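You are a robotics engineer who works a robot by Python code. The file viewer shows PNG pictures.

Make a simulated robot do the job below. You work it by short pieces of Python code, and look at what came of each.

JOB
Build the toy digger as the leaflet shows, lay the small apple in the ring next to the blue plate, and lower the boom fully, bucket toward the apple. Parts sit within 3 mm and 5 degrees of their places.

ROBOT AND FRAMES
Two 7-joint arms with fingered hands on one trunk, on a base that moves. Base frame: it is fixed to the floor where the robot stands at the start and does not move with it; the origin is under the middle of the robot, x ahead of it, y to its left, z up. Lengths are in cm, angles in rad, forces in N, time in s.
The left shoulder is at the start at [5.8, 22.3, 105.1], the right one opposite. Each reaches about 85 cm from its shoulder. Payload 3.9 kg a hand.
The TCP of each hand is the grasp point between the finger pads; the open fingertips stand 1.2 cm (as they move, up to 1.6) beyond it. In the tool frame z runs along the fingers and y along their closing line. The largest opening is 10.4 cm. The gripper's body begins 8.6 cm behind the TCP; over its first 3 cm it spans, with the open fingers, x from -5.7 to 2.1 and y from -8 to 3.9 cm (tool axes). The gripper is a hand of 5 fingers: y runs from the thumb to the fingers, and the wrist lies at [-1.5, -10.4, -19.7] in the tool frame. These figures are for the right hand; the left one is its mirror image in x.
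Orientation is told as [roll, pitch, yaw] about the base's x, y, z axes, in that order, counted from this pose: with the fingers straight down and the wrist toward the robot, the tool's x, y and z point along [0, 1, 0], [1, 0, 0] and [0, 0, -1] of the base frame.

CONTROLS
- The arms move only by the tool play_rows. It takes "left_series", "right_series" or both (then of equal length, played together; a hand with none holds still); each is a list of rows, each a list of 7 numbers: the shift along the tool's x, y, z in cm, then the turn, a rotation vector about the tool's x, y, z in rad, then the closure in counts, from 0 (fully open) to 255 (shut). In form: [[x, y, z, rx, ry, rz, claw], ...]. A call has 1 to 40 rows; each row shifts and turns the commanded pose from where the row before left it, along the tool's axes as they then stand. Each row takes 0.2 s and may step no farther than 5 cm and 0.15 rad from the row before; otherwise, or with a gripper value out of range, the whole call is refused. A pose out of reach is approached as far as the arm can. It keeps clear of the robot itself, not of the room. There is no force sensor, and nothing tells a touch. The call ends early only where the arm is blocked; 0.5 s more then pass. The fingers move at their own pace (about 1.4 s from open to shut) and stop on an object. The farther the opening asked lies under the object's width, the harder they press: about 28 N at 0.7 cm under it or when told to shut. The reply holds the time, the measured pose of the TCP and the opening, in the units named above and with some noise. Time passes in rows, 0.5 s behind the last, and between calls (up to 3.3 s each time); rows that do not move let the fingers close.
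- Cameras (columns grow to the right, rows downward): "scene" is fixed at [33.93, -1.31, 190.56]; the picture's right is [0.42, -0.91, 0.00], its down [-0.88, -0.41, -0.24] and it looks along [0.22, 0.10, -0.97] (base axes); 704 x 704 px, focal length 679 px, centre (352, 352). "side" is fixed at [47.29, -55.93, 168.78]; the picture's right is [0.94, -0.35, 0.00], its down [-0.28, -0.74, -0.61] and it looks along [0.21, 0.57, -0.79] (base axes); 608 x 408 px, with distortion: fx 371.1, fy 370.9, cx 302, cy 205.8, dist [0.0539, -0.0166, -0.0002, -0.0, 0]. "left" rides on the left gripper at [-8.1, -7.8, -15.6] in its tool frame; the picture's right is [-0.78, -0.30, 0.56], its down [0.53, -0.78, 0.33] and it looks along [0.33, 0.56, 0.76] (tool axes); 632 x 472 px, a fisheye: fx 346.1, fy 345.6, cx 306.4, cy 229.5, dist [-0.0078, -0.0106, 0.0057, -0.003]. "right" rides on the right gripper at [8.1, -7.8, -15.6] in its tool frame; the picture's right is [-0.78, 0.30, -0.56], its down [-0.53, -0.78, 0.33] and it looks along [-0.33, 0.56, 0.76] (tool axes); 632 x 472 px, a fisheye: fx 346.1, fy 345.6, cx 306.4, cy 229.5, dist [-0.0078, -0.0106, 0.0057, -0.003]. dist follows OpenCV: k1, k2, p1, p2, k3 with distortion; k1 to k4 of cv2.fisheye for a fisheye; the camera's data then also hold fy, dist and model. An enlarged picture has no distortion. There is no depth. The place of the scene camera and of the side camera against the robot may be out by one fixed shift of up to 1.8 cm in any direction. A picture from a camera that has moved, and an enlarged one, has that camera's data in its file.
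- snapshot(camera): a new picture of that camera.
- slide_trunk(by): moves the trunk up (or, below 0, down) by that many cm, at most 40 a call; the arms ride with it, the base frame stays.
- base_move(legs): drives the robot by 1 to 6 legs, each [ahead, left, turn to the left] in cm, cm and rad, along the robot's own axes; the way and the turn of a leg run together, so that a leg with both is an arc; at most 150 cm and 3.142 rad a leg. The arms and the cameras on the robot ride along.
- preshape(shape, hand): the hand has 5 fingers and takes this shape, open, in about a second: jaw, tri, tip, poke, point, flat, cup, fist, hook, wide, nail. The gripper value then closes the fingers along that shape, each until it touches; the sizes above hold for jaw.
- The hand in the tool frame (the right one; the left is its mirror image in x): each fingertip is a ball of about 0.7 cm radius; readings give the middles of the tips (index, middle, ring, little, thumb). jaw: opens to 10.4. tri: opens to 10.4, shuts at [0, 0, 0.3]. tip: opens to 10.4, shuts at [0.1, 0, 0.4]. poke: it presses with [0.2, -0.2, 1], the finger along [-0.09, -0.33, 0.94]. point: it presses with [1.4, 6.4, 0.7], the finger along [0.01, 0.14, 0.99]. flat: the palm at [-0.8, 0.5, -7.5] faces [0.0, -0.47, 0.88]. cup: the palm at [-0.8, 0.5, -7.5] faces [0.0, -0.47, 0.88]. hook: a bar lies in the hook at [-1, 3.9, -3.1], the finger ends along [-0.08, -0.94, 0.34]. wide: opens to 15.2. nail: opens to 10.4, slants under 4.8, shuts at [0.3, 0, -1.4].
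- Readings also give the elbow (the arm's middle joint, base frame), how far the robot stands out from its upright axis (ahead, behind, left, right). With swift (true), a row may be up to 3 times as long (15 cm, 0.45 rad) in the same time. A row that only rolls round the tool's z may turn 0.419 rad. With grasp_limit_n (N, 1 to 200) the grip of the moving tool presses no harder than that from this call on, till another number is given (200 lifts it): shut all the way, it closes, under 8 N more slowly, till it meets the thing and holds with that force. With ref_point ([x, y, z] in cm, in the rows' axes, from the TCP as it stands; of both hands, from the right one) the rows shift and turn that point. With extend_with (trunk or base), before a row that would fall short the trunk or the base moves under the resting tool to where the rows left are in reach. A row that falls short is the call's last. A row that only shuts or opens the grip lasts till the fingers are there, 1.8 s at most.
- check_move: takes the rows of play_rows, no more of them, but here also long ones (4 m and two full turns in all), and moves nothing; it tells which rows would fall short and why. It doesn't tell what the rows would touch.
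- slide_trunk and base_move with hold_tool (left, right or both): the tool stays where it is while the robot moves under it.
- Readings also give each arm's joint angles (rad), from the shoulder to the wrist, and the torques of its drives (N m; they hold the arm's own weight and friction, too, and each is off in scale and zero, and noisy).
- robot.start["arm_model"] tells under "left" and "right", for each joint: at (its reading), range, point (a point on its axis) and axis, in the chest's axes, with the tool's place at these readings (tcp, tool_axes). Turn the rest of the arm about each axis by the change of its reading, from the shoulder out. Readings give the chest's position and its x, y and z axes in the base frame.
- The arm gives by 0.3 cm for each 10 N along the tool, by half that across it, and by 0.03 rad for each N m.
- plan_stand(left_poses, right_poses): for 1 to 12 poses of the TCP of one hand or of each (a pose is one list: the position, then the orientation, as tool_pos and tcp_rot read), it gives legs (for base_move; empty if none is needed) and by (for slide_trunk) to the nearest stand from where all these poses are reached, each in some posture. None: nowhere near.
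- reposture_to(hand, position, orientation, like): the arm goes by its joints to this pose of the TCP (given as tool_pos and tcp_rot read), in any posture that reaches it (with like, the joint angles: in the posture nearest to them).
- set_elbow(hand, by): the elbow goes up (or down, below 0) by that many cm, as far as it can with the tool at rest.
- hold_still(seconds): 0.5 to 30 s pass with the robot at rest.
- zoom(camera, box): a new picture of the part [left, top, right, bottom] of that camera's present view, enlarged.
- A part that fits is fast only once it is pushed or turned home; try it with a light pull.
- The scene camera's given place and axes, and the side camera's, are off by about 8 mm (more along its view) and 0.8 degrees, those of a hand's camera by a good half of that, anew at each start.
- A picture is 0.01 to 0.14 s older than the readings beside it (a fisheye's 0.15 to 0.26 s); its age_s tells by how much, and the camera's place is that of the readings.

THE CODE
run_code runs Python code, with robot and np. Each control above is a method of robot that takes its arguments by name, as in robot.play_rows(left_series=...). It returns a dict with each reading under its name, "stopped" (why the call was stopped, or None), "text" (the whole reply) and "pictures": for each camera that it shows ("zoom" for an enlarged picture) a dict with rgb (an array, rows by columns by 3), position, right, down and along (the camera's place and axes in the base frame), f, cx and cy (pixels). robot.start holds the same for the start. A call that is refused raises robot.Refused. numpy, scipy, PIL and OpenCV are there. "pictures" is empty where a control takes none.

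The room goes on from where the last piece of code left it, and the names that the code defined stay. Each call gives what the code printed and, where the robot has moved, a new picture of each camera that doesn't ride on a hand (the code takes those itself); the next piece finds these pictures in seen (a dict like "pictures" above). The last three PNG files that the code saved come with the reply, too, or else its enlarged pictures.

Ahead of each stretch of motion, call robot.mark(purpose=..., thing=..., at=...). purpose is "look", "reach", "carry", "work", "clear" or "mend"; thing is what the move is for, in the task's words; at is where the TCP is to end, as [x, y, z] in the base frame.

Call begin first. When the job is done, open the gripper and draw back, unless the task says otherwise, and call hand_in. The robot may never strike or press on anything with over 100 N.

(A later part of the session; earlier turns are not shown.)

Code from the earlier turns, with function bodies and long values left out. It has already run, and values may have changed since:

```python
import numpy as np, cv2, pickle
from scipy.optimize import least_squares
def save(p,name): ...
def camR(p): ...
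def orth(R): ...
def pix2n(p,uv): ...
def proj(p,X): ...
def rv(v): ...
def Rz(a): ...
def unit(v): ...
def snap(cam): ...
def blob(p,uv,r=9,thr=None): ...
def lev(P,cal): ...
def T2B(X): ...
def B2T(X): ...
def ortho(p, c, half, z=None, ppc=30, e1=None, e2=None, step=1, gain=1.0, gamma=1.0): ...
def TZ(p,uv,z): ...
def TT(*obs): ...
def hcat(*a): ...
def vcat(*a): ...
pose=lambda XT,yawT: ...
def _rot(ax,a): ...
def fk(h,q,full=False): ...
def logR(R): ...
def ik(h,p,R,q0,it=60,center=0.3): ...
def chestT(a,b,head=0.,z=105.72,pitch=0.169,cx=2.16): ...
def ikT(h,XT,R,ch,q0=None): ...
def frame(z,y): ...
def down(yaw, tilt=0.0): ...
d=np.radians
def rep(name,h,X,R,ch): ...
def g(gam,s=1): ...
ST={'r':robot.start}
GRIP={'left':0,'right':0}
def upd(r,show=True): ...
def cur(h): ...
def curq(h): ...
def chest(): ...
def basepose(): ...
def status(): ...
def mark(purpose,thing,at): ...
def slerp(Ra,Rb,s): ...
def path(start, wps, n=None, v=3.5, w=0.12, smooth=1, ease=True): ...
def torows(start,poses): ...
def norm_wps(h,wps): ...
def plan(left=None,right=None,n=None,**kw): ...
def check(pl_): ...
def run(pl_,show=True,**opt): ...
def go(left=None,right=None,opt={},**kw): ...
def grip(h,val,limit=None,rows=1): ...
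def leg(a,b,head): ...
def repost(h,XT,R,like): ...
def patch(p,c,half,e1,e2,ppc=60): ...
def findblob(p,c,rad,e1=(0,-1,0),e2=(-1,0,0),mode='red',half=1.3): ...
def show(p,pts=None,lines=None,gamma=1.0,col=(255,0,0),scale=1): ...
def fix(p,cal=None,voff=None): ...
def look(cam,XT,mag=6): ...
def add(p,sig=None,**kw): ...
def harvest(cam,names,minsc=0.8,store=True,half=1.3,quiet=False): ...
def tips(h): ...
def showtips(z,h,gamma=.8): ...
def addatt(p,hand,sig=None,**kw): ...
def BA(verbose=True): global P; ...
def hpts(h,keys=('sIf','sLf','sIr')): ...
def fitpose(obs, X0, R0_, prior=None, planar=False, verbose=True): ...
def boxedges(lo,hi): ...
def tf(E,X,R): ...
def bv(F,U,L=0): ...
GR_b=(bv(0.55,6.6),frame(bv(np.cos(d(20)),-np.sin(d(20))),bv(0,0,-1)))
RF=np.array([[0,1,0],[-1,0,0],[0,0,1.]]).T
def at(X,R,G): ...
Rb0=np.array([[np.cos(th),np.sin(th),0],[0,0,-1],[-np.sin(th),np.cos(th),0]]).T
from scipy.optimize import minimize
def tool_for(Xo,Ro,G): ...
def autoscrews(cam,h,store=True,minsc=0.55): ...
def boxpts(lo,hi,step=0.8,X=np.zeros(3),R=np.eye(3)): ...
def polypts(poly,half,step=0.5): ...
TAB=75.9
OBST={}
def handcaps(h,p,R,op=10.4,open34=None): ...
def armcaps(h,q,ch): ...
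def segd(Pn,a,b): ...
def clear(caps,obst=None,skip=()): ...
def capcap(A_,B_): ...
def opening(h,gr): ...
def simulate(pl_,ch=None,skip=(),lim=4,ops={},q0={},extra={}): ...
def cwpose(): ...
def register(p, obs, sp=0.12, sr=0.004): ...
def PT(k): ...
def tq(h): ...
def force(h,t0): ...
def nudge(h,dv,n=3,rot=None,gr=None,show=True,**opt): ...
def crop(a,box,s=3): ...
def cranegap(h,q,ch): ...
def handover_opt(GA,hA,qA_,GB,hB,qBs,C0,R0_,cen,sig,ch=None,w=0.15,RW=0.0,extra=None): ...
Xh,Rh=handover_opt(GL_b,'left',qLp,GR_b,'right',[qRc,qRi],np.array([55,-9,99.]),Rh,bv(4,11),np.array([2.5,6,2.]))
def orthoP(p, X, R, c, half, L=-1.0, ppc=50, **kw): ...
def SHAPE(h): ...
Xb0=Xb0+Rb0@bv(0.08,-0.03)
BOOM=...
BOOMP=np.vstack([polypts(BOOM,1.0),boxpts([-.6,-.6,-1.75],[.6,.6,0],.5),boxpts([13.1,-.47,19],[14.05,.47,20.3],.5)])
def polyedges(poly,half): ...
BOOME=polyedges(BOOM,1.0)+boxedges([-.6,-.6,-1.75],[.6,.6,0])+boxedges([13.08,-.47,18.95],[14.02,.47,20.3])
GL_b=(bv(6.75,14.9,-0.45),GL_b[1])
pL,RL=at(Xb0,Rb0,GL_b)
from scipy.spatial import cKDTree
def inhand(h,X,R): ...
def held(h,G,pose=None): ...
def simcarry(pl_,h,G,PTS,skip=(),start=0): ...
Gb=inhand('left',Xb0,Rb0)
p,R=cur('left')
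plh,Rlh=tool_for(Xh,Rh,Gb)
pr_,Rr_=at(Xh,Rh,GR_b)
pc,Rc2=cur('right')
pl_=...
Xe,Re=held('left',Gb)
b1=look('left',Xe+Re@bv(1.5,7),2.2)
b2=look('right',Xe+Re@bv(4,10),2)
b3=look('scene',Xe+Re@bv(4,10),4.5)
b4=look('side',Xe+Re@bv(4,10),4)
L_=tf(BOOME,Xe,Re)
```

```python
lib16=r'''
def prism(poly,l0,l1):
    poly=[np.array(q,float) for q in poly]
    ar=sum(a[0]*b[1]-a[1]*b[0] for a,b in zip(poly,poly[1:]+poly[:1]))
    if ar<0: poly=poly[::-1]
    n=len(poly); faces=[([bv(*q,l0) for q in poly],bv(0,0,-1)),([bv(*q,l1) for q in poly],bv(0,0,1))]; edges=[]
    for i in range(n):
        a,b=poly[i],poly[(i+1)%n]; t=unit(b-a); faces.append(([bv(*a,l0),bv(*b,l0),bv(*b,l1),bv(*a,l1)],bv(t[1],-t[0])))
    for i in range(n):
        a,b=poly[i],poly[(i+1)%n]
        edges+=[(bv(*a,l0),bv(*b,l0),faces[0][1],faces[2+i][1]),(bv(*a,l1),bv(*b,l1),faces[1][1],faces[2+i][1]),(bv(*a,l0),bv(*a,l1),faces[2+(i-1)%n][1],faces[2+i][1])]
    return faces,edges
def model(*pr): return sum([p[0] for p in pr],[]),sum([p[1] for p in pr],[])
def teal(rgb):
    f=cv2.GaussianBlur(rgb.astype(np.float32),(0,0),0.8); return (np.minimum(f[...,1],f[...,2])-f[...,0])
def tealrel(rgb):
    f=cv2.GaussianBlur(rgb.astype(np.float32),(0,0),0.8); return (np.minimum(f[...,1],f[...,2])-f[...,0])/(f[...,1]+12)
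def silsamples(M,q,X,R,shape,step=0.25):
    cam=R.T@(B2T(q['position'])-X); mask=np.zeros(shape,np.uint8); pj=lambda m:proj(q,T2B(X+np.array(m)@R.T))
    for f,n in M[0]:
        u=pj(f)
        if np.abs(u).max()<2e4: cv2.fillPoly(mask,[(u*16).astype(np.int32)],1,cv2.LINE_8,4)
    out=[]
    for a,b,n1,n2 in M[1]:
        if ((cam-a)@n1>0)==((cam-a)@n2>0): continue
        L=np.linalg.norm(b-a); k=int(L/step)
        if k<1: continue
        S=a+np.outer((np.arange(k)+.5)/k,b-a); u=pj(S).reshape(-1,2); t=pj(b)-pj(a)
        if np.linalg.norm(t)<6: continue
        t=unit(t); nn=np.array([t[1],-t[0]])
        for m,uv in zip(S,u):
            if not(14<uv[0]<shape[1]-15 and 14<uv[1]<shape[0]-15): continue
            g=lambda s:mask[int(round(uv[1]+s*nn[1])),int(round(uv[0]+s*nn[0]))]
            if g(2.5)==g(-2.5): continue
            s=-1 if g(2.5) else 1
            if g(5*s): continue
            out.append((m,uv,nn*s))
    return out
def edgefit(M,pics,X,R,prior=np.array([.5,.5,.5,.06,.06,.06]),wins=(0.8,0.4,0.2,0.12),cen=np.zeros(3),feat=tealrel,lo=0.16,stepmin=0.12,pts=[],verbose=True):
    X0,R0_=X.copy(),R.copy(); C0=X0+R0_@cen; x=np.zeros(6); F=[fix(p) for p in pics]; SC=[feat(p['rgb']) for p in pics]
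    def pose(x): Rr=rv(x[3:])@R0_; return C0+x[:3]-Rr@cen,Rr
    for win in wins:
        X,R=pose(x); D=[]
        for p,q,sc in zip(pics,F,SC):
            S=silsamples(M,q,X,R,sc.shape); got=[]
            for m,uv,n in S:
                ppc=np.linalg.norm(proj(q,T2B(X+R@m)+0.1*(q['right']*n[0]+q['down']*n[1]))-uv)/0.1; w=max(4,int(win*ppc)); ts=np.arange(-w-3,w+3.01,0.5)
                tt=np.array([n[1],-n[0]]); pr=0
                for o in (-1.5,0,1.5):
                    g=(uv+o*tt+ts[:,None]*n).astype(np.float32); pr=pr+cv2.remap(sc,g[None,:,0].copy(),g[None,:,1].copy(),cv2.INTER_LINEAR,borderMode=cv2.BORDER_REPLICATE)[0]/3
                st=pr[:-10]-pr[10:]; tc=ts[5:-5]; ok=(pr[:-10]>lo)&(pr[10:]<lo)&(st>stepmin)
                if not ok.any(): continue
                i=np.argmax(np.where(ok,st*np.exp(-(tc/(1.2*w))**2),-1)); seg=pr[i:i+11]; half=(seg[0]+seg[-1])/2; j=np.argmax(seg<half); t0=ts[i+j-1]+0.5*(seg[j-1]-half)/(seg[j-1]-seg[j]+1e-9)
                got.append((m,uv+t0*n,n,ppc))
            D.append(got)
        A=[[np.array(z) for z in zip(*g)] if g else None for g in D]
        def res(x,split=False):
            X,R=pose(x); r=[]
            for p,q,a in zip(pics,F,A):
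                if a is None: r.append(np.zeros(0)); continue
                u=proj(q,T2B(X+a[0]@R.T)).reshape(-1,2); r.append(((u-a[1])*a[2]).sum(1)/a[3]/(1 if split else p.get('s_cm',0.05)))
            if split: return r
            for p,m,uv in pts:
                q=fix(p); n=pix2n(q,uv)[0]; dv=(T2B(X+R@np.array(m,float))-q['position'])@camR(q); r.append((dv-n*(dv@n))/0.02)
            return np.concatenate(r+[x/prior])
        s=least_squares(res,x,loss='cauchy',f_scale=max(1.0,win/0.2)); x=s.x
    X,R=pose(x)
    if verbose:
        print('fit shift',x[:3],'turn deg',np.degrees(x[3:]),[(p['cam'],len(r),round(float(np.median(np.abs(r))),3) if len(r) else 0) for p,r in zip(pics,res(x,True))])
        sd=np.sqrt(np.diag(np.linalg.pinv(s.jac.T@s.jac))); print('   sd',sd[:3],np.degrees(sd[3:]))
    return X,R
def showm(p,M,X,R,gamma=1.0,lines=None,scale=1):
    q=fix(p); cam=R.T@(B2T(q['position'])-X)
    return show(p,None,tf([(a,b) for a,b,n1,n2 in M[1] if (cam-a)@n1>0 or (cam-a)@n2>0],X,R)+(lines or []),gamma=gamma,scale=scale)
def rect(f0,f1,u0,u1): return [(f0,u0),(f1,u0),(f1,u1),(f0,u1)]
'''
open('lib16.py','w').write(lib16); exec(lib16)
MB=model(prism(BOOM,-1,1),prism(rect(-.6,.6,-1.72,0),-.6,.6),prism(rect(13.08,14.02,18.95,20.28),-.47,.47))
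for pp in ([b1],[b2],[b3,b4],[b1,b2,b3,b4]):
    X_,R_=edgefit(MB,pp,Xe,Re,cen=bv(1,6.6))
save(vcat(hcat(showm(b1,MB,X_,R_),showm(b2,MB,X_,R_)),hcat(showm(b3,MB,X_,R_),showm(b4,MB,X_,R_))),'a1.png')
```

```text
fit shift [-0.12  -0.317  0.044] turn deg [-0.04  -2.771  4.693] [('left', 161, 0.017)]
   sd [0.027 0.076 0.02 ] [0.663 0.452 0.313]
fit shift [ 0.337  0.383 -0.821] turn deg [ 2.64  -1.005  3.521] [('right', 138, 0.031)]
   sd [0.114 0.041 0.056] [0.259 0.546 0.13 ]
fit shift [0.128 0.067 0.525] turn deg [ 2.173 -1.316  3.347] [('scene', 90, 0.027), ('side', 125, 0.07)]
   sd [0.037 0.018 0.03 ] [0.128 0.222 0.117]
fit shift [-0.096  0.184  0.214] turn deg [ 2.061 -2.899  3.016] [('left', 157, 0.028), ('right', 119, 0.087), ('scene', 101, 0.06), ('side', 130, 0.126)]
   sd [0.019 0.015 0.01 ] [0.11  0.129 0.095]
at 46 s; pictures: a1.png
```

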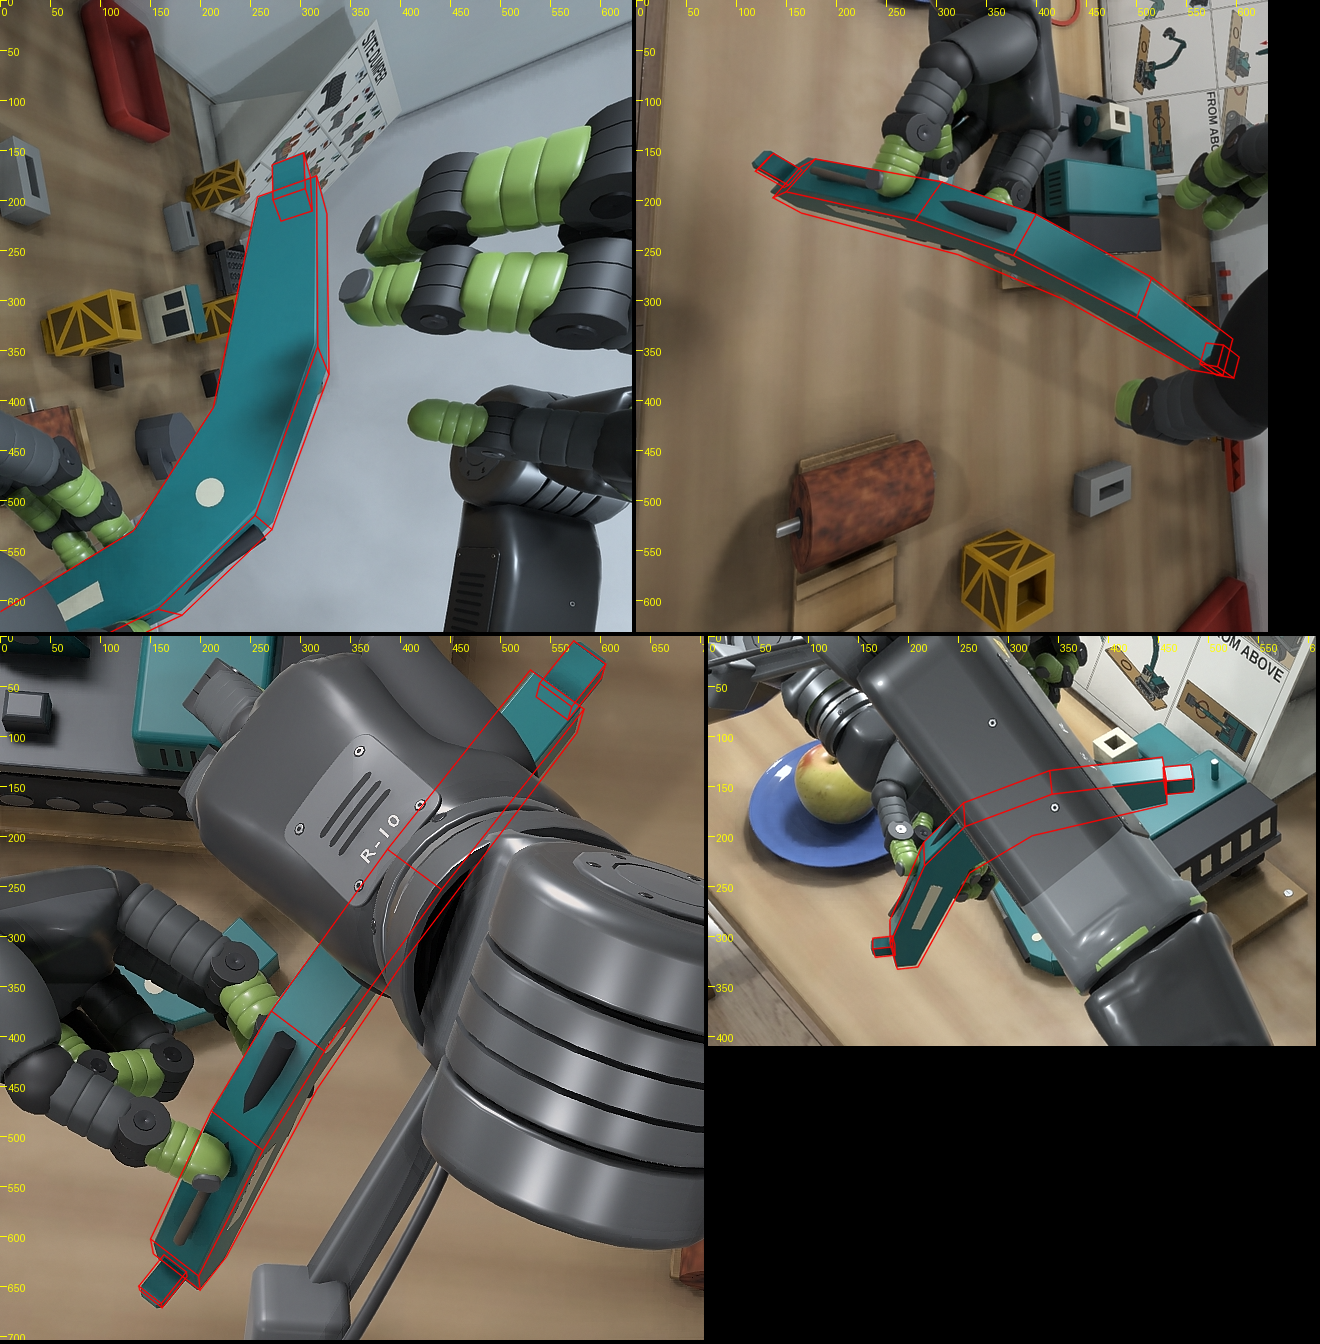

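```python
TAB=76.05
for hb in (0.85,0.9,0.95):
    MB=model(prism(BOOM,-hb,hb),prism(rect(-.6,.6,-1.72,0),-.6,.6),prism(rect(13.08,14.02,18.95,20.28),-.47,.47))
    X2,R2=edgefit(MB,[b1,b2,b3,b4],X_,R_,cen=bv(1,6.6))
MB=model(prism(BOOM,-.9,.9),prism(rect(-.6,.6,-1.72,0),-.6,.6),prism(rect(13.08,14.02,18.95,20.28),-.47,.47))
X2,R2=edgefit(MB,[b1,b2,b3,b4],X_,R_,cen=bv(1,6.6))
GR_b=(bv(0.55,6.4),GR_b[1]); pr_,Rr_=at(X2,R2,GR_b); print(pr_,cur('right')[0])
mark('reach','boom',pr_)
go(right=[(pr_,Rr_,100)],n=6)
b1=look('left',X2+R2@bv(1.0,6),3); b2=look('right',X2+R2@bv(1,6.6),2.5)
save(hcat(showm(b1,MB,X2,R2),showm(b2,MB,X2,R2)),'a1.png')
X3,R3=edgefit(MB,[b1,b2],X2,R2,cen=bv(1,6.6)); print('tips in boom frame',(tips('right')-X3)@R3)
```

```text
fit shift [0.1   0.031 0.011] turn deg [-0.844  0.986 -1.013] [('left', 156, 0.018), ('right', 125, 0.046), ('scene', 102, 0.036), ('side', 129, 0.087)]
   sd [0.015 0.012 0.007] [0.102 0.116 0.088]
fit shift [0.06  0.035 0.01 ] turn deg [-0.529  0.576 -0.627] [('left', 157, 0.021), ('right', 125, 0.052), ('scene', 101, 0.04), ('side', 130, 0.088)]
   sd [0.017 0.013 0.009] [0.11  0.114 0.077]
fit shift [0.016 0.038 0.002] turn deg [-0.269  0.185 -0.225] [('left', 156, 0.026), ('right', 123, 0.069), ('scene', 102, 0.053), ('side', 129, 0.115)]
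   sd [0.02  0.015 0.01 ] [0.102 0.122 0.082]
fit shift [0.06  0.035 0.01 ] turn deg [-0.529  0.576 -0.627] [('left', 157, 0.021), ('right', 125, 0.052), ('scene', 101, 0.04), ('side', 130, 0.088)]
   sd [0.017 0.013 0.009] [0.11  0.114 0.077]
[ 59.204 -12.778 102.323] [ 57.968 -12.164 106.36 ]
t 47.1 base [ 9.227 -8.048  0.144] chest [ 11.167  -7.684 105.64 ]
  left [52.431 -7.726 96.22 ] y [ 0.714 -0.52  -0.47 ] z [-0.578 -0.816  0.025] open 1.92 q [ 1.12  0.5  -0.88  1.72  2.02 -1.04  1.07]
  right [ 58.977 -12.722 102.47 ] y [0.546 0.838 0.024] z [ 0.284 -0.158 -0.946] open 6.32 q [ 1.86  0.76 -1.13  2.05  1.34 -1.5   0.32]
  miss right [-0.227  0.056  0.147] [-0.002  0.004  0.001]
fit shift [-0.257 -0.049 -0.029] turn deg [ 1.445 -1.556  1.054] [('left', 81, 0.018), ('right', 86, 0.012)]
   sd [0.028 0.022 0.012] [0.268 0.194 0.142]
tips in boom frame [[ 1.225 -3.891  7.121]
 [ 0.689 -3.97   5.348]
 [-5.691  0.303  5.896]
 [-6.636  0.421  5.095]
 [ 0.493  3.9    6.418]]
at 47 s; pictures: scene, side, a1.png
```

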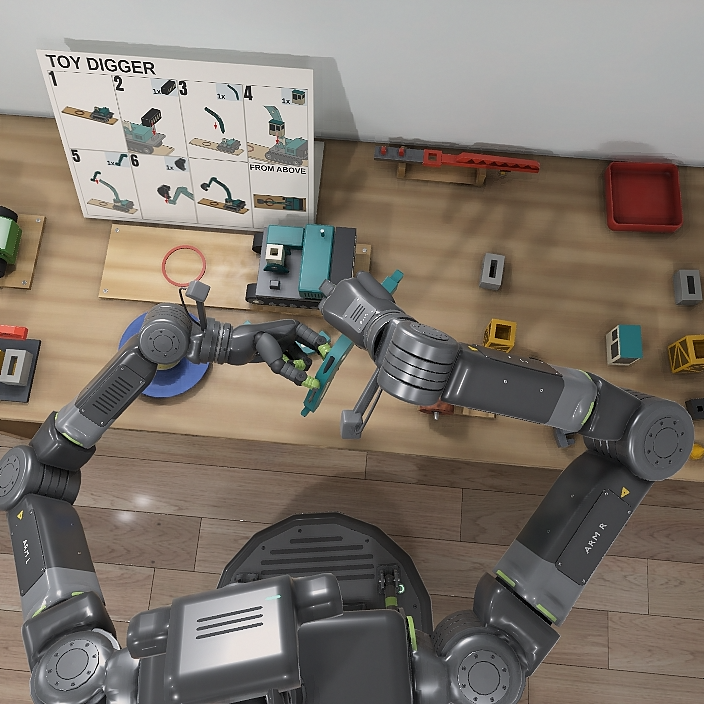

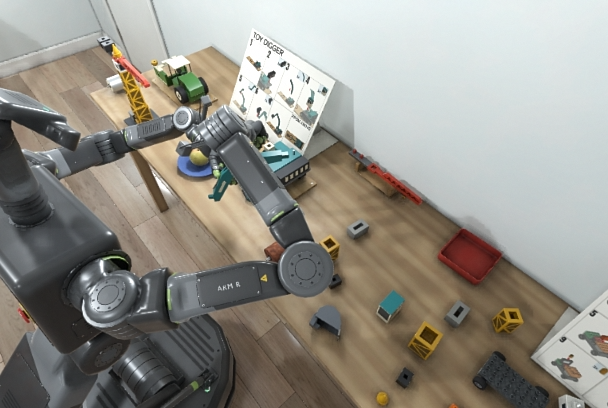

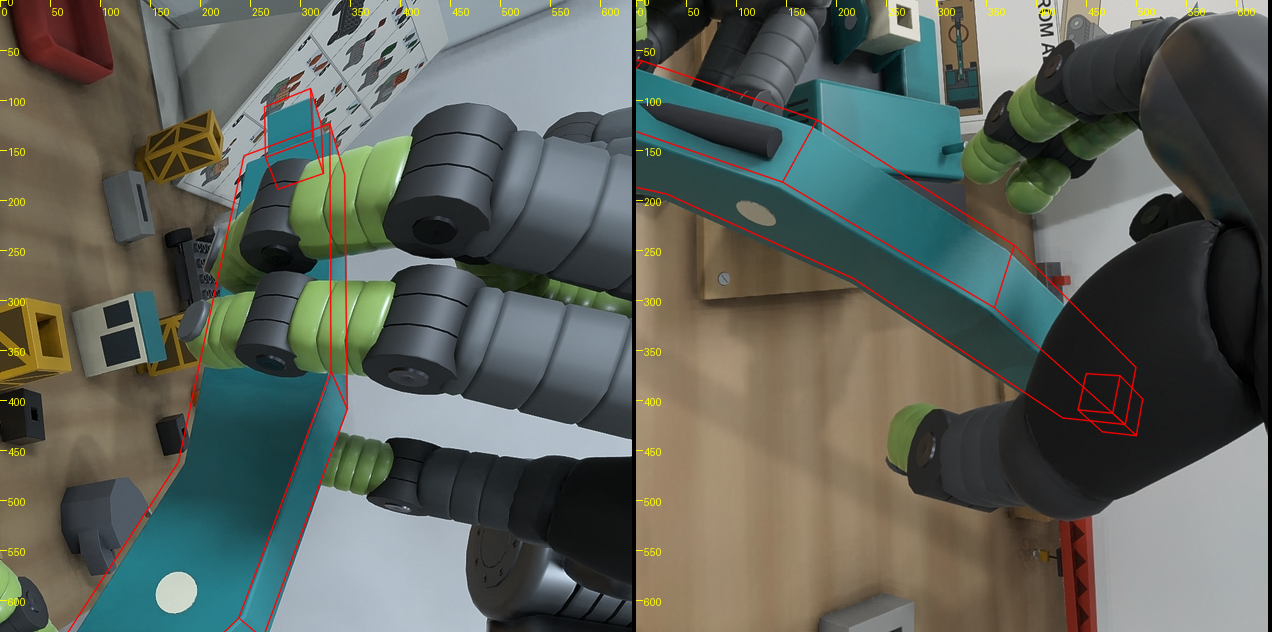

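```python
grip('right',255,rows=3)
mark('clear','boom',cur('left')[0]-5*cur('left')[1][:,2])
grip('left',90,rows=1); status()
b1=look('left',X3+R3@bv(2.0,8),2.2); b2=look('right',X3+R3@bv(4,10),1.9); b3=look('scene',X3+R3@bv(4,10),4.5); b4=look('side',X3+R3@bv(4,10),4)
X4,R4=edgefit(MB,[b1,b2,b3,b4],X3,R3,cen=bv(1,6.6)); print('tips in boom frame',(tips('right')-X4)@R4)
save(vcat(hcat(showm(b1,MB,X4,R4),showm(b2,MB,X4,R4)),hcat(showm(b3,MB,X4,R4),showm(b4,MB,X4,R4))),'a1.png')
Gb=inhand('right',X4,R4); print(Gb)
CAMT={'left':(np.array([-8.1,-7.8,-15.6]),orth(np.array([[-0.78,-0.30,0.56],[0.53,-0.78,0.33],[0.33,0.56,0.76]]).T)),'right':(np.array([8.1,-7.8,-15.6]),orth(np.array([[-0.78,0.30,-0.56],[-0.53,-0.78,0.33],[-0.33,0.56,0.76]]).T))}
def campix(h,p_,R_,X):
    c,Rc=CAMT[h]; v=Rc.T@(R_.T@(X-p_)-c); r=np.hypot(v[0],v[1]); t=np.arctan2(r,v[2]); return np.array([306.4+346*t*v[0]/r,229.5+346*t*v[1]/r]),np.linalg.norm(v),p_+R_@c
def viewopt(h,X,p0,R0_,az,dist,obst,q0=None,ch=None,el=None,w=0.3,pixbox=((370,540),(90,380))):
    ch=ch or chest(); q0=curq(h) if q0 is None else q0; st={'q':q0}; OB={k:v[::3] for k,v in {**OBST,**obst}.items()}; ALL={'all':np.vstack(list(OB.values()))}
    def cost(x,v=False):
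        p_=p0+x[:3]*20; R_=rv(x[3:])@R0_; q,e,m,elb=ikT(h,p_,R_,ch,st['q'])
        if e<0.01: st['q']=q
        uv,D,c=campix(h,p_,R_,X); dv=X-c; a_=np.arctan2(dv[1],dv[0]); u=uv[0] if h=='left' else 613-uv[0]
        caps=handcaps(h,p_,R_,7)+armcaps(h,q,ch); gap=min(clear(caps,ALL)['all'][0],min(min(a[2],b[2])-r-TAB for n,a,b,r in caps if max(a[0],b[0])+r>43))
        cst=e+w*np.sum((q-q0)**2)+6*max(0,0.45-m)**2+2*max(0,0.5+q[5])**2+0.3*max(0,5-gap)**2+3*(a_-az)**2+0.01*max(0,D-dist)**2
        cst+=1e-3*(max(0,pixbox[0][0]-u)**2+max(0,u-pixbox[0][1])**2+max(0,pixbox[1][0]-uv[1])**2+max(0,uv[1]-pixbox[1][1])**2)
        if el is not None: cst+=3*(np.arcsin(-dv[2]/D)-el)**2
        if v: print('view',p_,'y',R_[:,1],'z',R_[:,2],'cam',c,'az',np.degrees(a_),'D',D,'pix',uv,'gap',gap,'q',q.round(2),round(m,2),'cost',cst); return p_,R_
        return cst
    s=minimize(cost,np.zeros(6),method='Powell',options=dict(maxfev=450,xtol=0.02,ftol=0.005)); return cost(s.x,True)
Xs=np.mean([PT(k) for k in ('sfl','sfr','snr','snl')],0); print('socket',Xs)
pt,Rt=tool_for(Xs+[0,0,3.0],RF,Gb); p,R=cur('right')
pr0=plan(right=[(p+[7,0,1],R),(pt+[0,0,2.5],Rt),(pt,Rt,None,3)])
SW=np.vstack([held('right',Gb,(a,b))[0]+BOOMP[::6]@held('right',Gb,(a,b))[1].T for a,b,_ in pr0['right'][1][3:]]); print(SW.min(0))
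pV,RV=viewopt('left',Xs,np.array([50,6,90.]),Rz(0.6)@cur('left')[1],d(-40),30,{'sweep':SW})
```

```text
grip right open 0.69 [[0.99, 0.84, 0.41], [-1.06, 0.87, 0.26], [-2.55, -0.71, -6.04], [-3.65, -0.74, -6.63], [0.15, -1.82, 0.31]]
grip left open 6.84 [[-0.85, 4.04, 0.41], [0.92, 4.14, 0.4], [2.49, -0.7, -5.61], [3.56, -0.7, -6.14], [-0.08, -4.09, 0.28]]
t 51.7 base [ 9.227 -8.048  0.144] chest [ 11.167  -7.684 105.64 ]
  left [52.435 -7.717 96.22 ] y [ 0.715 -0.52  -0.468] z [-0.576 -0.817  0.027] open 6.84 q [ 1.12  0.5  -0.88  1.72  2.02 -1.04  1.07]
  right [ 58.972 -12.763 102.42 ] y [0.548 0.836 0.025] z [ 0.285 -0.158 -0.945] open 0.61 q [ 1.86  0.76 -1.13  2.05  1.34 -1.5   0.33]
fit shift [-0.193 -0.186 -0.007] turn deg [ 5.811 -0.822 11.645] [('left', 150, 0.029), ('right', 66, 0.109), ('scene', 58, 0.048), ('side', 35, 0.118)]
   sd [0.033 0.019 0.012] [0.189 0.155 0.128]
tips in boom frame [[ 1.35  -1.094  7.044]
 [ 0.666 -1.206  5.19 ]
 [-6.569 -0.81   6.444]
 [-7.472 -0.704  5.628]
 [ 0.448  1.405  6.387]]
(array([-5.947,  1.025,  1.915]), array([[ 0.392, -0.16 ,  0.906],
       [ 0.122, -0.967, -0.224],
       [ 0.912,  0.199, -0.359]]))
socket [74.245  2.788 86.771]
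[ 53.341 -15.716  88.021]
Traceback (most recent call last):
  File "code60", line 29, in <module>
    pV,RV=viewopt('left',Xs,np.array([50,6,90.]),Rz(0.6)@cur('left')[1],d(-40),30,{'sweep':SW})
          ~~~~~~~^^^^^^^^^^^^^^^^^^^^^^^^^^^^^^^^^^^^^^^^^^^^^^^^^^^^^^^^^^^^^^^^^^^^^^^^^^^^^^
  File "code60", line 24, in viewopt
    s=minimize(cost,np.zeros(6),method='Powell',options=dict(maxfev=450,xtol=0.02,ftol=0.005)); return cost(s.x,True)
  File "code60", line 18, in cost
    caps=handcaps(h,p_,R_,7)+armcaps(h,q,ch); gap=min(clear(caps,ALL)['all'][0],min(min(a[2],b[2])-r-TAB for n,a,b,r in caps if max(a[0],b[0])+r>43))
                                                                                ~~~^^^^^^^^^^^^^^^^^^^^^^^^^^^^^^^^^^^^^^^^^^^^^^^^^^^^^^^^^^^^^^^^^
ValueError: min() iterable argument is empty
at 52 s; pictures: scene, side, a1.png
```

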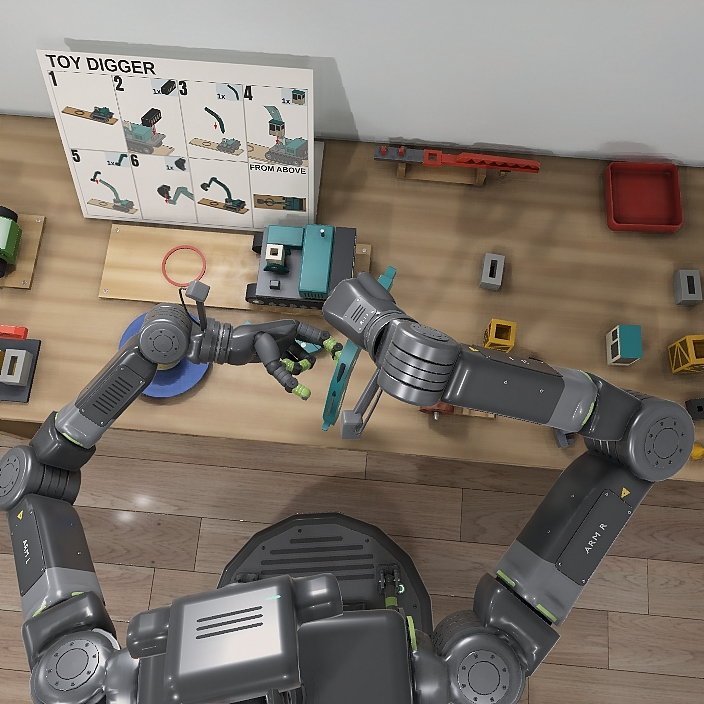

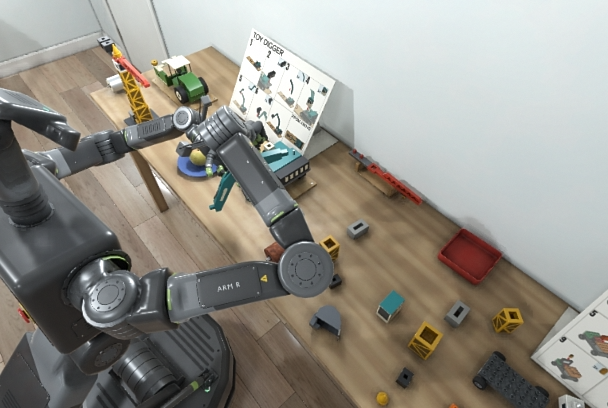

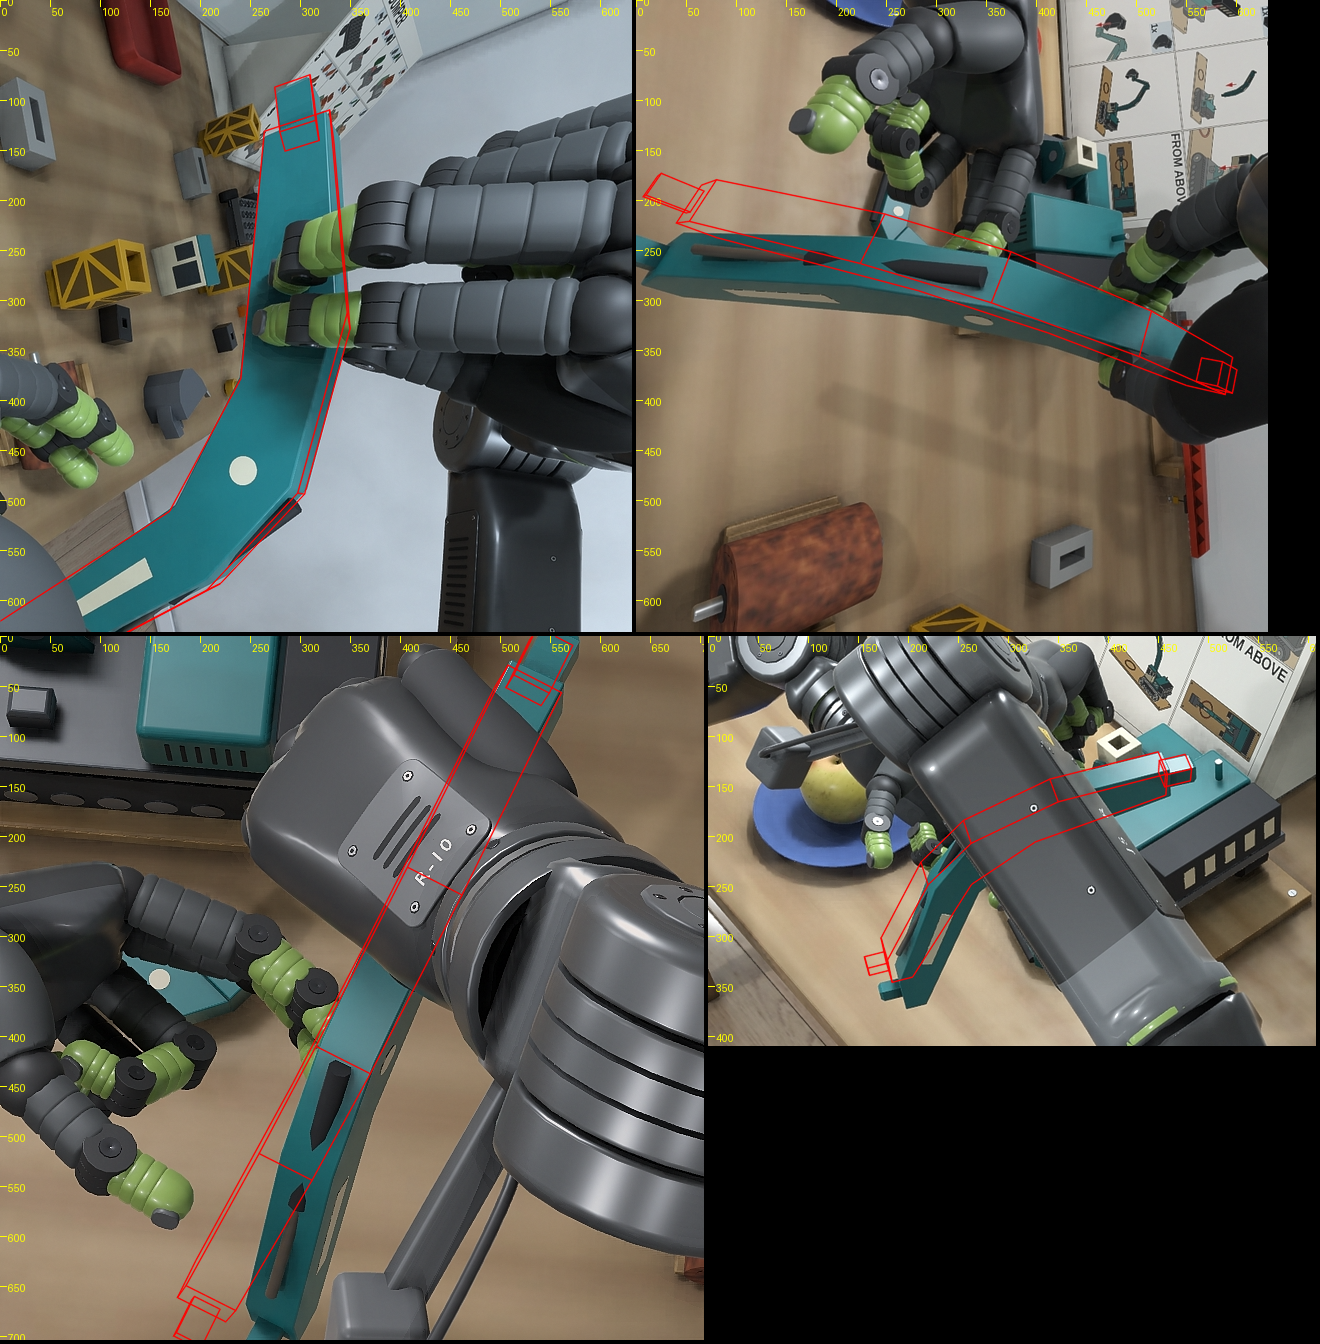

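```python
DOT=lambda s:bv(2.85,11.78,0.92*s)
obs=[(b1,DOT(-1),(243,471)),(b1,bv(6.75,15.38,-.92),(152,575)),(b1,bv(7.06,14.68,-.92),(146,558)),(b1,bv(11.07,16.68,-.92),(76,600)),(b1,bv(10.87,17.3,-.92),(83,617)),
(b1,bv(1.08,0,-.9),(264,131)),(b1,bv(-1.08,0,-.9),(328,112)),(b2,DOT(1),(342,321)),(b3,DOT(1),(388,423)),(b4,bv(14.92,18.95,.9),(906-708,1008-636)),(b4,bv(14.92,17.55,.9),(927-708,1006-636))]
X5,R5=fitpose(obs,X4,R4)
X5,R5=edgefit(MB,[b1,b2,b3,b4],X5,R5,cen=bv(1,6.6),wins=(0.3,0.2,0.12))
print('tips in boom frame',(tips('right')-X5)@R5); Gb=inhand('right',X5,R5); print(Gb,np.degrees(logR(R5@R3.T)))
for pp in ([b1],[b2],[b3,b4]): edgefit(MB,pp,X5,R5,cen=bv(1,6.6),wins=(0.3,0.2,0.12))
save(vcat(hcat(showm(b1,MB,X5,R5),showm(b2,MB,X5,R5)),hcat(showm(b3,MB,X5,R5),showm(b4,MB,X5,R5))),'a1.png')
g1=look('left',cur('right')[0],6); g2=look('right',cur('right')[0],5); save(hcat(showtips(g1,'right'),showtips(g2,'right')),'a2.png')
```

```text
resid cm [('left', 0.13), ('left', 0.06), ('left', 0.09), ('left', 0.46), ('left', 0.54), ('left', 0.12), ('left', 0.22), ('right', 0.25), ('scene', 0.09), ('side', 0.25), ('side', 0.04)]
sd [0.035 0.103 0.042 0.011 0.006 0.011]
fit shift [-0.08   0.066 -0.124] turn deg [ 1.165 -0.352  0.405] [('left', 158, 0.031), ('right', 94, 0.057), ('scene', 91, 0.061), ('side', 123, 0.061)]
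   sd [0.024 0.012 0.011] [0.176 0.138 0.136]
tips in boom frame [[ 1.079 -1.326  7.173]
 [ 0.407 -1.351  5.311]
 [-6.636  0.436  6.444]
 [-7.494  0.691  5.612]
 [ 0.674  1.283  6.447]]
(array([-6.074,  0.88 ,  1.911]), array([[ 0.344, -0.209,  0.915],
       [-0.06 , -0.978, -0.201],
       [ 0.937,  0.014, -0.349]])) [-4.3    3.453 10.488]
fit shift [-0.098 -0.368 -0.135] turn deg [-1.248 -0.318  1.944] [('left', 172, 0.021)]
   sd [0.032 0.058 0.017] [0.88  0.375 0.42 ]
fit shift [-0.075 -0.037  0.061] turn deg [-0.606  0.819  0.119] [('right', 91, 0.012)]
   sd [0.154 0.095 0.241] [0.357 0.707 0.521]
fit shift [ 0.317 -0.012  0.037] turn deg [-0.038  0.937  0.052] [('scene', 92, 0.008), ('side', 127, 0.058)]
   sd [0.039 0.013 0.027] [0.133 0.179 0.117]
at 52 s; pictures: a1.png, a2.png
```

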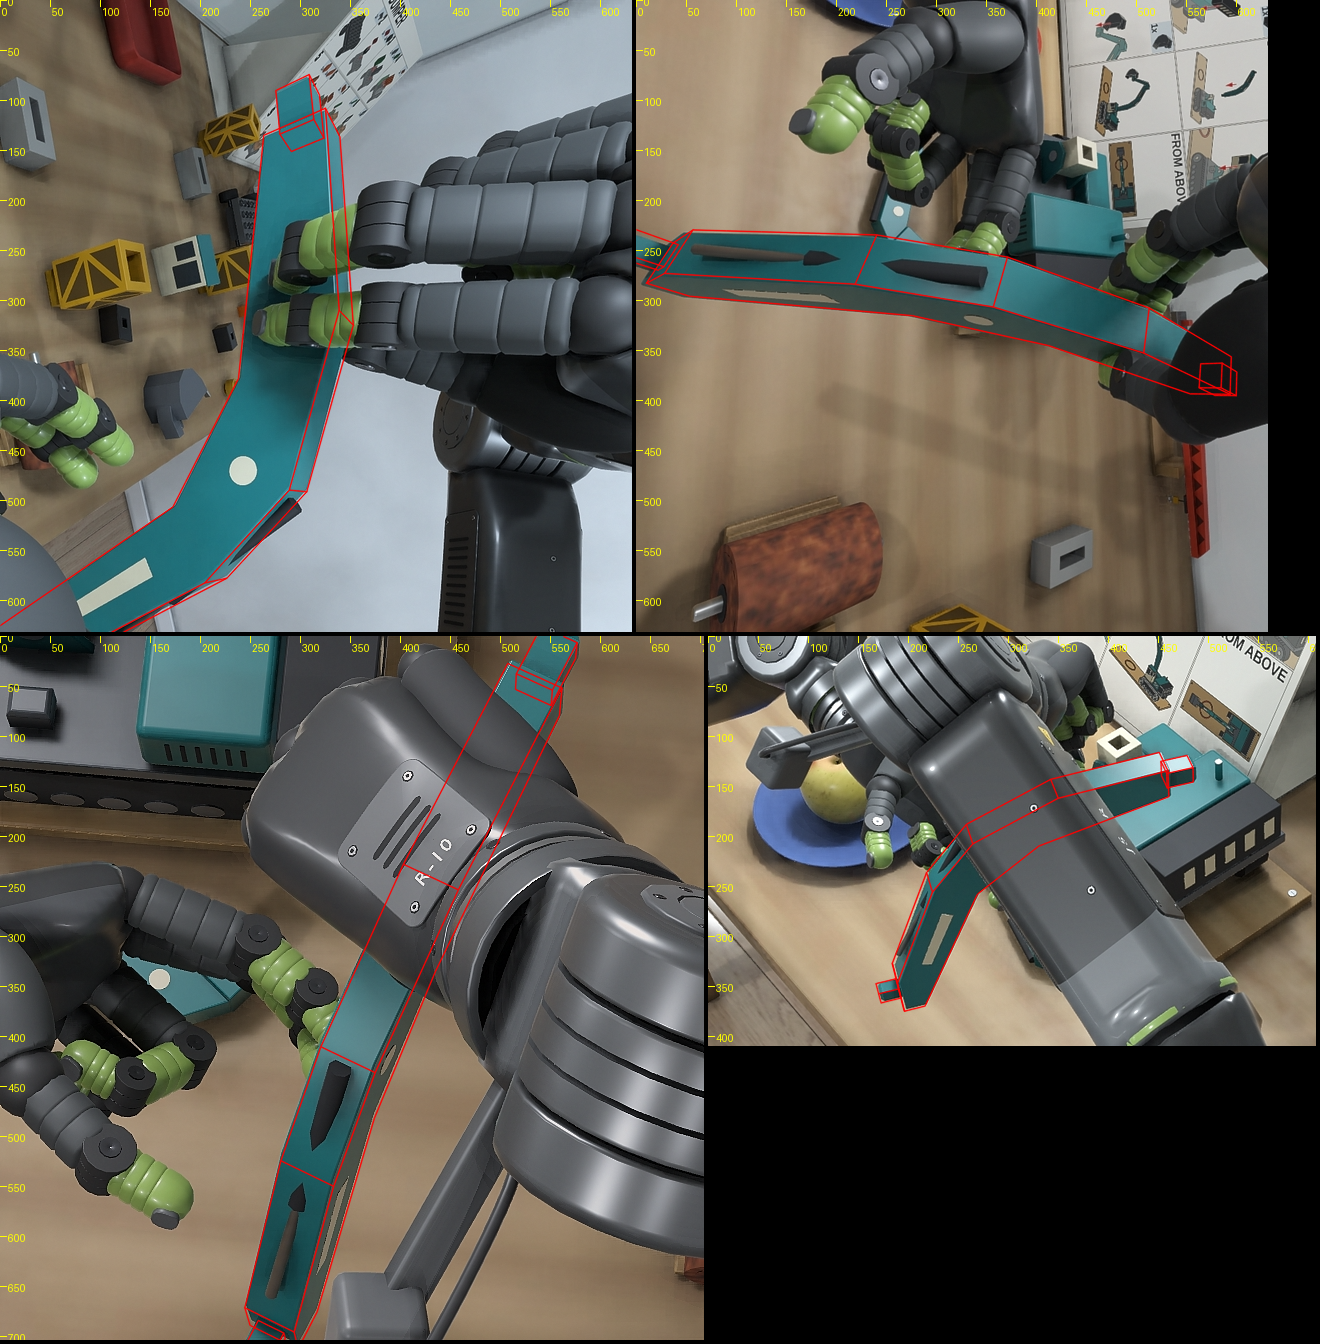

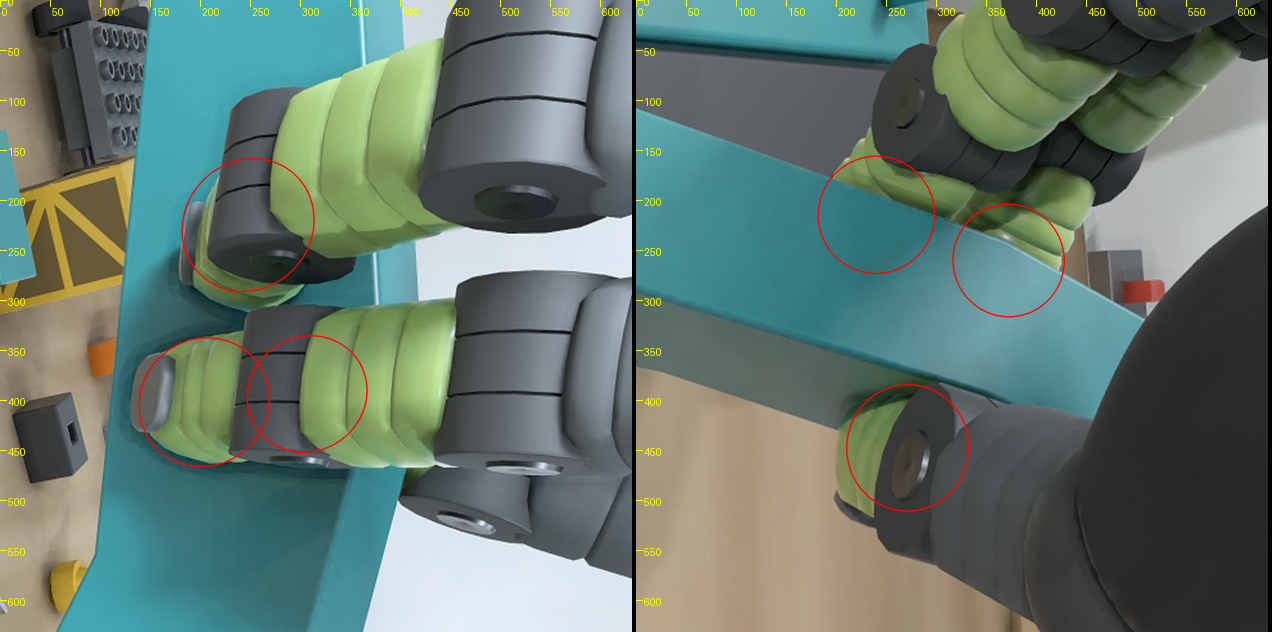

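```python
def viewopt(h,X,p0,R0_,az,dist,obst,q0=None,ch=None,el=None,w=0.3,pixbox=((370,540),(90,380)),gapmin=5,other=None):
    ch=ch or chest(); q0=curq(h) if q0 is None else q0; st={'q':q0}; ALL={'all':np.vstack([v[::3] for v in {**OBST,**obst}.values()])}
    def cost(x,v=False):
        p_=p0+x[:3]*20; R_=rv(x[3:])@R0_; q,e,m,elb=ikT(h,p_,R_,ch,st['q'])
        if e<0.01: st['q']=q
        uv,D,c=campix(h,p_,R_,X); dv=X-c; a_=np.arctan2(dv[1],dv[0]); u=uv[0] if h=='left' else 613-uv[0]
        caps=handcaps(h,p_,R_,7)+armcaps(h,q,ch); gap=min([clear(caps,ALL)['all'][0]]+[min(a[2],b[2])-r-TAB for n,a,b,r in caps if max(a[0],b[0])+r>43])
        if other is not None: gap=min(gap,capcap(caps[::2]+caps[-7:],other[::2]+other[-7:])[0])
        cst=e+w*np.sum((q-q0)**2)+6*max(0,0.45-m)**2+2*max(0,0.5+q[5])**2+0.3*max(0,gapmin-gap)**2+3*(a_-az)**2+0.01*max(0,D-dist)**2
        cst+=1e-3*(max(0,pixbox[0][0]-u)**2+max(0,u-pixbox[0][1])**2+max(0,pixbox[1][0]-uv[1])**2+max(0,uv[1]-pixbox[1][1])**2)
        if el is not None: cst+=3*(np.arcsin(-dv[2]/D)-el)**2
        if v: print('view',p_,'y',R_[:,1],'z',R_[:,2],'cam',c,'az',np.degrees(a_),'D',D,'pix',uv,'gap',gap,'q',q.round(2),round(m,2),'cost',cst); return p_,R_
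        return cst
    s=minimize(cost,np.zeros(6),method='Nelder-Mead',options=dict(maxfev=500,xatol=0.02,fatol=0.005,initial_simplex=np.vstack([np.zeros(6),0.3*np.eye(6)]))); return cost(s.x,True)
pt,Rt=tool_for(Xs+[0,0,3.2],RF,Gb); p,R=cur('right'); print(pt,Rt)
RW=[(p+[8,-1,1],slerp(R,Rt,0.08)),(pt+[0,-1.5,3.0],Rt),(pt,Rt,None,3)]
pr0=plan(right=RW)
SW=np.vstack([held('right',Gb,(a,b))[0]+BOOMP[::6]@held('right',Gb,(a,b))[1].T for a,b,_ in pr0['right'][1][3:]]); print(SW.min(0))
pV,RV=viewopt('left',Xs,np.array([50,4,90.]),Rz(0.6)@cur('left')[1],d(-45),28,{'sweep':SW},gapmin=4.5)
pV2,RV2=viewopt('left',Xs,np.array([50,10,88.]),down(d(-30)),d(-45),28,{'sweep':SW},gapmin=4.5)
```

```text
[74.682  3.14  96.374] [[ 0.209  0.978 -0.014]
 [ 0.344 -0.06   0.937]
 [ 0.915 -0.201 -0.349]]
[ 53.338 -17.483  88.221]
view [56.488  4.851 89.192] y [ 0.747  0.014 -0.665] z [ 0.086 -0.993  0.076] cam [54.663 21.159 99.218] az -43.172796016590155 D 29.59467019297474 pix [367.931  82.882] gap 4.077947085143957 q [ 0.7   0.83 -0.63  2.    1.54 -0.72  1.69] 0.51 cost 0.4823875267162201
view [58.461 13.5   92.642] y [ 0.704  0.458 -0.543] z [-0.19  -0.615 -0.765] cam [ 61.482  14.334 111.615] az -42.13308976796836 D 30.223182651212824 pix [475.503 114.036] gap 4.63932368072356 q [ 1.85  0.85 -1.48  1.75  1.64 -1.38  1.6 ] 0.63 cost 0.5202774538779013
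at 52 s; pictures: none, as the robot has not moved
```

```python
pa,Ra=cur('left')
LW=[(pa-4*Ra[:,2]+[-1,0,-1.5],slerp(Ra,RV,0.15),90),(pV,RV,90),(pV,RV,90,1)]
def sched(h,segs,N):
    # segs: list of (rows, waypoints); holds still for the rest
    S=(*cur(h),GRIP[h]); out=[]; s=S
    for n,w in segs:
        if w is None: out+=[s]*n; continue
        W=[]; R_=s[1]; gr=s[2]
        for x in w:
            if len(x)>1 and x[1] is not None: R_=x[1]
            if len(x)>2 and x[2] is not None: gr=x[2]
            W.append((np.array(x[0],float),R_,gr)+tuple(x[3:]))
        o=path(s,W,n=n); out+=o; s=o[-1]
    out+=[s]*(N-len(out)); return (S,out)
nR=len(plan(right=RW,w=0.11)['right'][1]); print(nR)
pl_={'left':sched('left',[(10,LW[:2])],nR+2),'right':sched('right',[(2,None),(nR,RW)],nR+2)}
simulate(pl_,ops={'right':1.8}); simcarry(pl_,'right',Gb,BOOMP,start=0); check(pl_)
```

```text
23
sim left 25 rows err 0.00 margin 0.51 [ 0.73  0.86 -0.67  2.    1.55 -0.69  1.69] elbow [21. 40. 87.]
sim right 25 rows err 0.00 margin 0.46 [ 1.4   0.51 -1.09  1.52  1.04 -0.71  1.74] elbow [ 48. -39.  96.]
  near: {('left', 'crane'): (5.5, 'wrist', 6), ('left', 'apple'): (3.6, 'palm', 24)} arm-arm (np.float64(6.3), 'index', 'indextip', 0)
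  load near: {'digger': (1.5, 24), 'other': (2.7, 0)}
every row is in reach
left fingertips at the last pose, as now bent (base frame): [[54.7, 25.3, 87.1], [53.6, 24.7, 85.8], [46.8, 28.3, 87.4], [45.9, 28.4, 86.6], [48.4, 22.8, 92.0]]
right fingertips at the last pose, as now bent (base frame): [[69.5, 30.1, 97.1], [69.7, 29.4, 95.3], [70.6, 22.2, 96.5], [70.5, 21.3, 95.6], [67.2, 28.8, 96.5]]
at 52 s; pictures: scene, side
```

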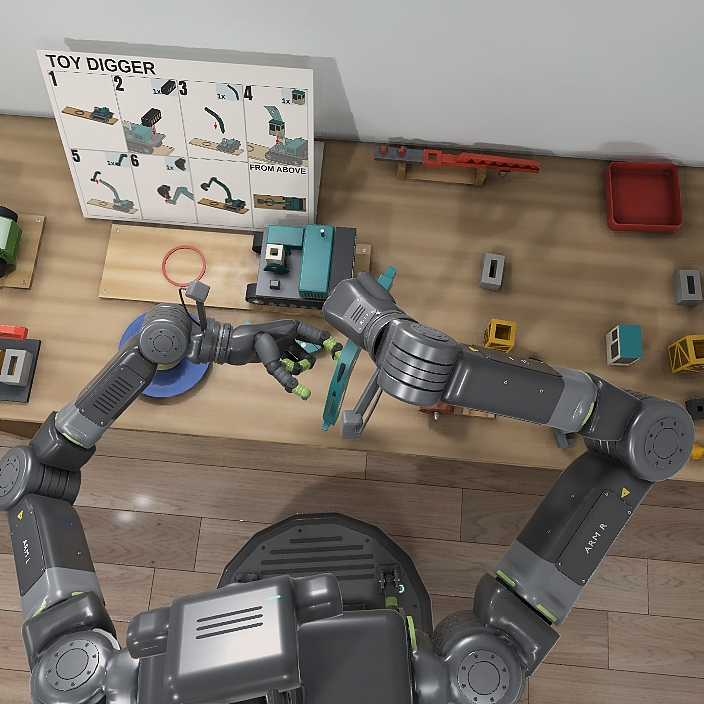

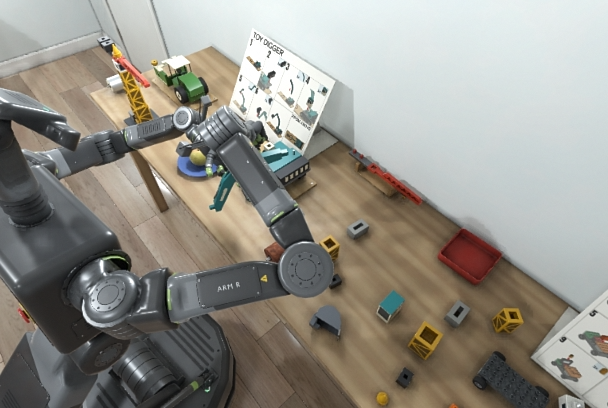

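```python
mark('carry','boom',pt-[0,0,3.2])
run(pl_); print(ST['r']['right_fingertips'])
Xe,Re=held('right',Gb); print(Xe,np.degrees(logR(Re@RF.T)))
SOCK=boxedges(Xs+[-1.28,-1.28,-3],Xs+[1.28,1.28,0])+boxedges(Xs+[-.65,-.65,-.01],Xs+[.65,.65,0])
b1=look('left',Xs+[0,0,2],6); b1w=look('left',Xe+Re@bv(4,10),2.2); b2=look('right',Xe+Re@bv(4,10),1.9); b3=look('scene',Xe+Re@bv(5,8),4); b4=look('side',Xe+Re@bv(5,10),4.5)
save(vcat(hcat(showm(b1,MB,Xe,Re,lines=SOCK),showm(b1w,MB,Xe,Re,lines=SOCK),showm(b2,MB,Xe,Re,lines=SOCK)),hcat(showm(b3,MB,Xe,Re,lines=SOCK),showm(b4,MB,Xe,Re,lines=SOCK))),'a1.png')
```

```text
t 58.0 base [ 9.227 -8.048  0.144] chest [ 11.155  -7.487 105.55 ]
  left [56.419  4.95  89.14 ] y [ 0.746  0.01  -0.665] z [ 0.08  -0.994  0.075] open 6.84 q [ 0.91  0.96 -0.92  2.01  1.65 -0.53  1.69]
  right [74.767  3.028 96.41 ] y [ 0.978 -0.059 -0.201] z [-0.014  0.938 -0.346] open 0.57 q [ 1.32  0.47 -0.96  1.54  1.   -0.79  1.68]
  miss left [-0.069  0.099 -0.052] [ 0.001  0.    -0.006]
  miss right [ 0.085 -0.112  0.036] [ 0.003 -0.001  0.001]
[[0.95, 1.06, 0.49], [-0.85, 0.86, 0.33], [-2.55, -0.44, -6.55], [-3.66, -0.47, -7.06], [0.42, -1.57, 0.35]]
[74.333  2.697 90.005] [ 0.193 -0.029  0.031]
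at 58 s; pictures: scene, side, a1.png
```

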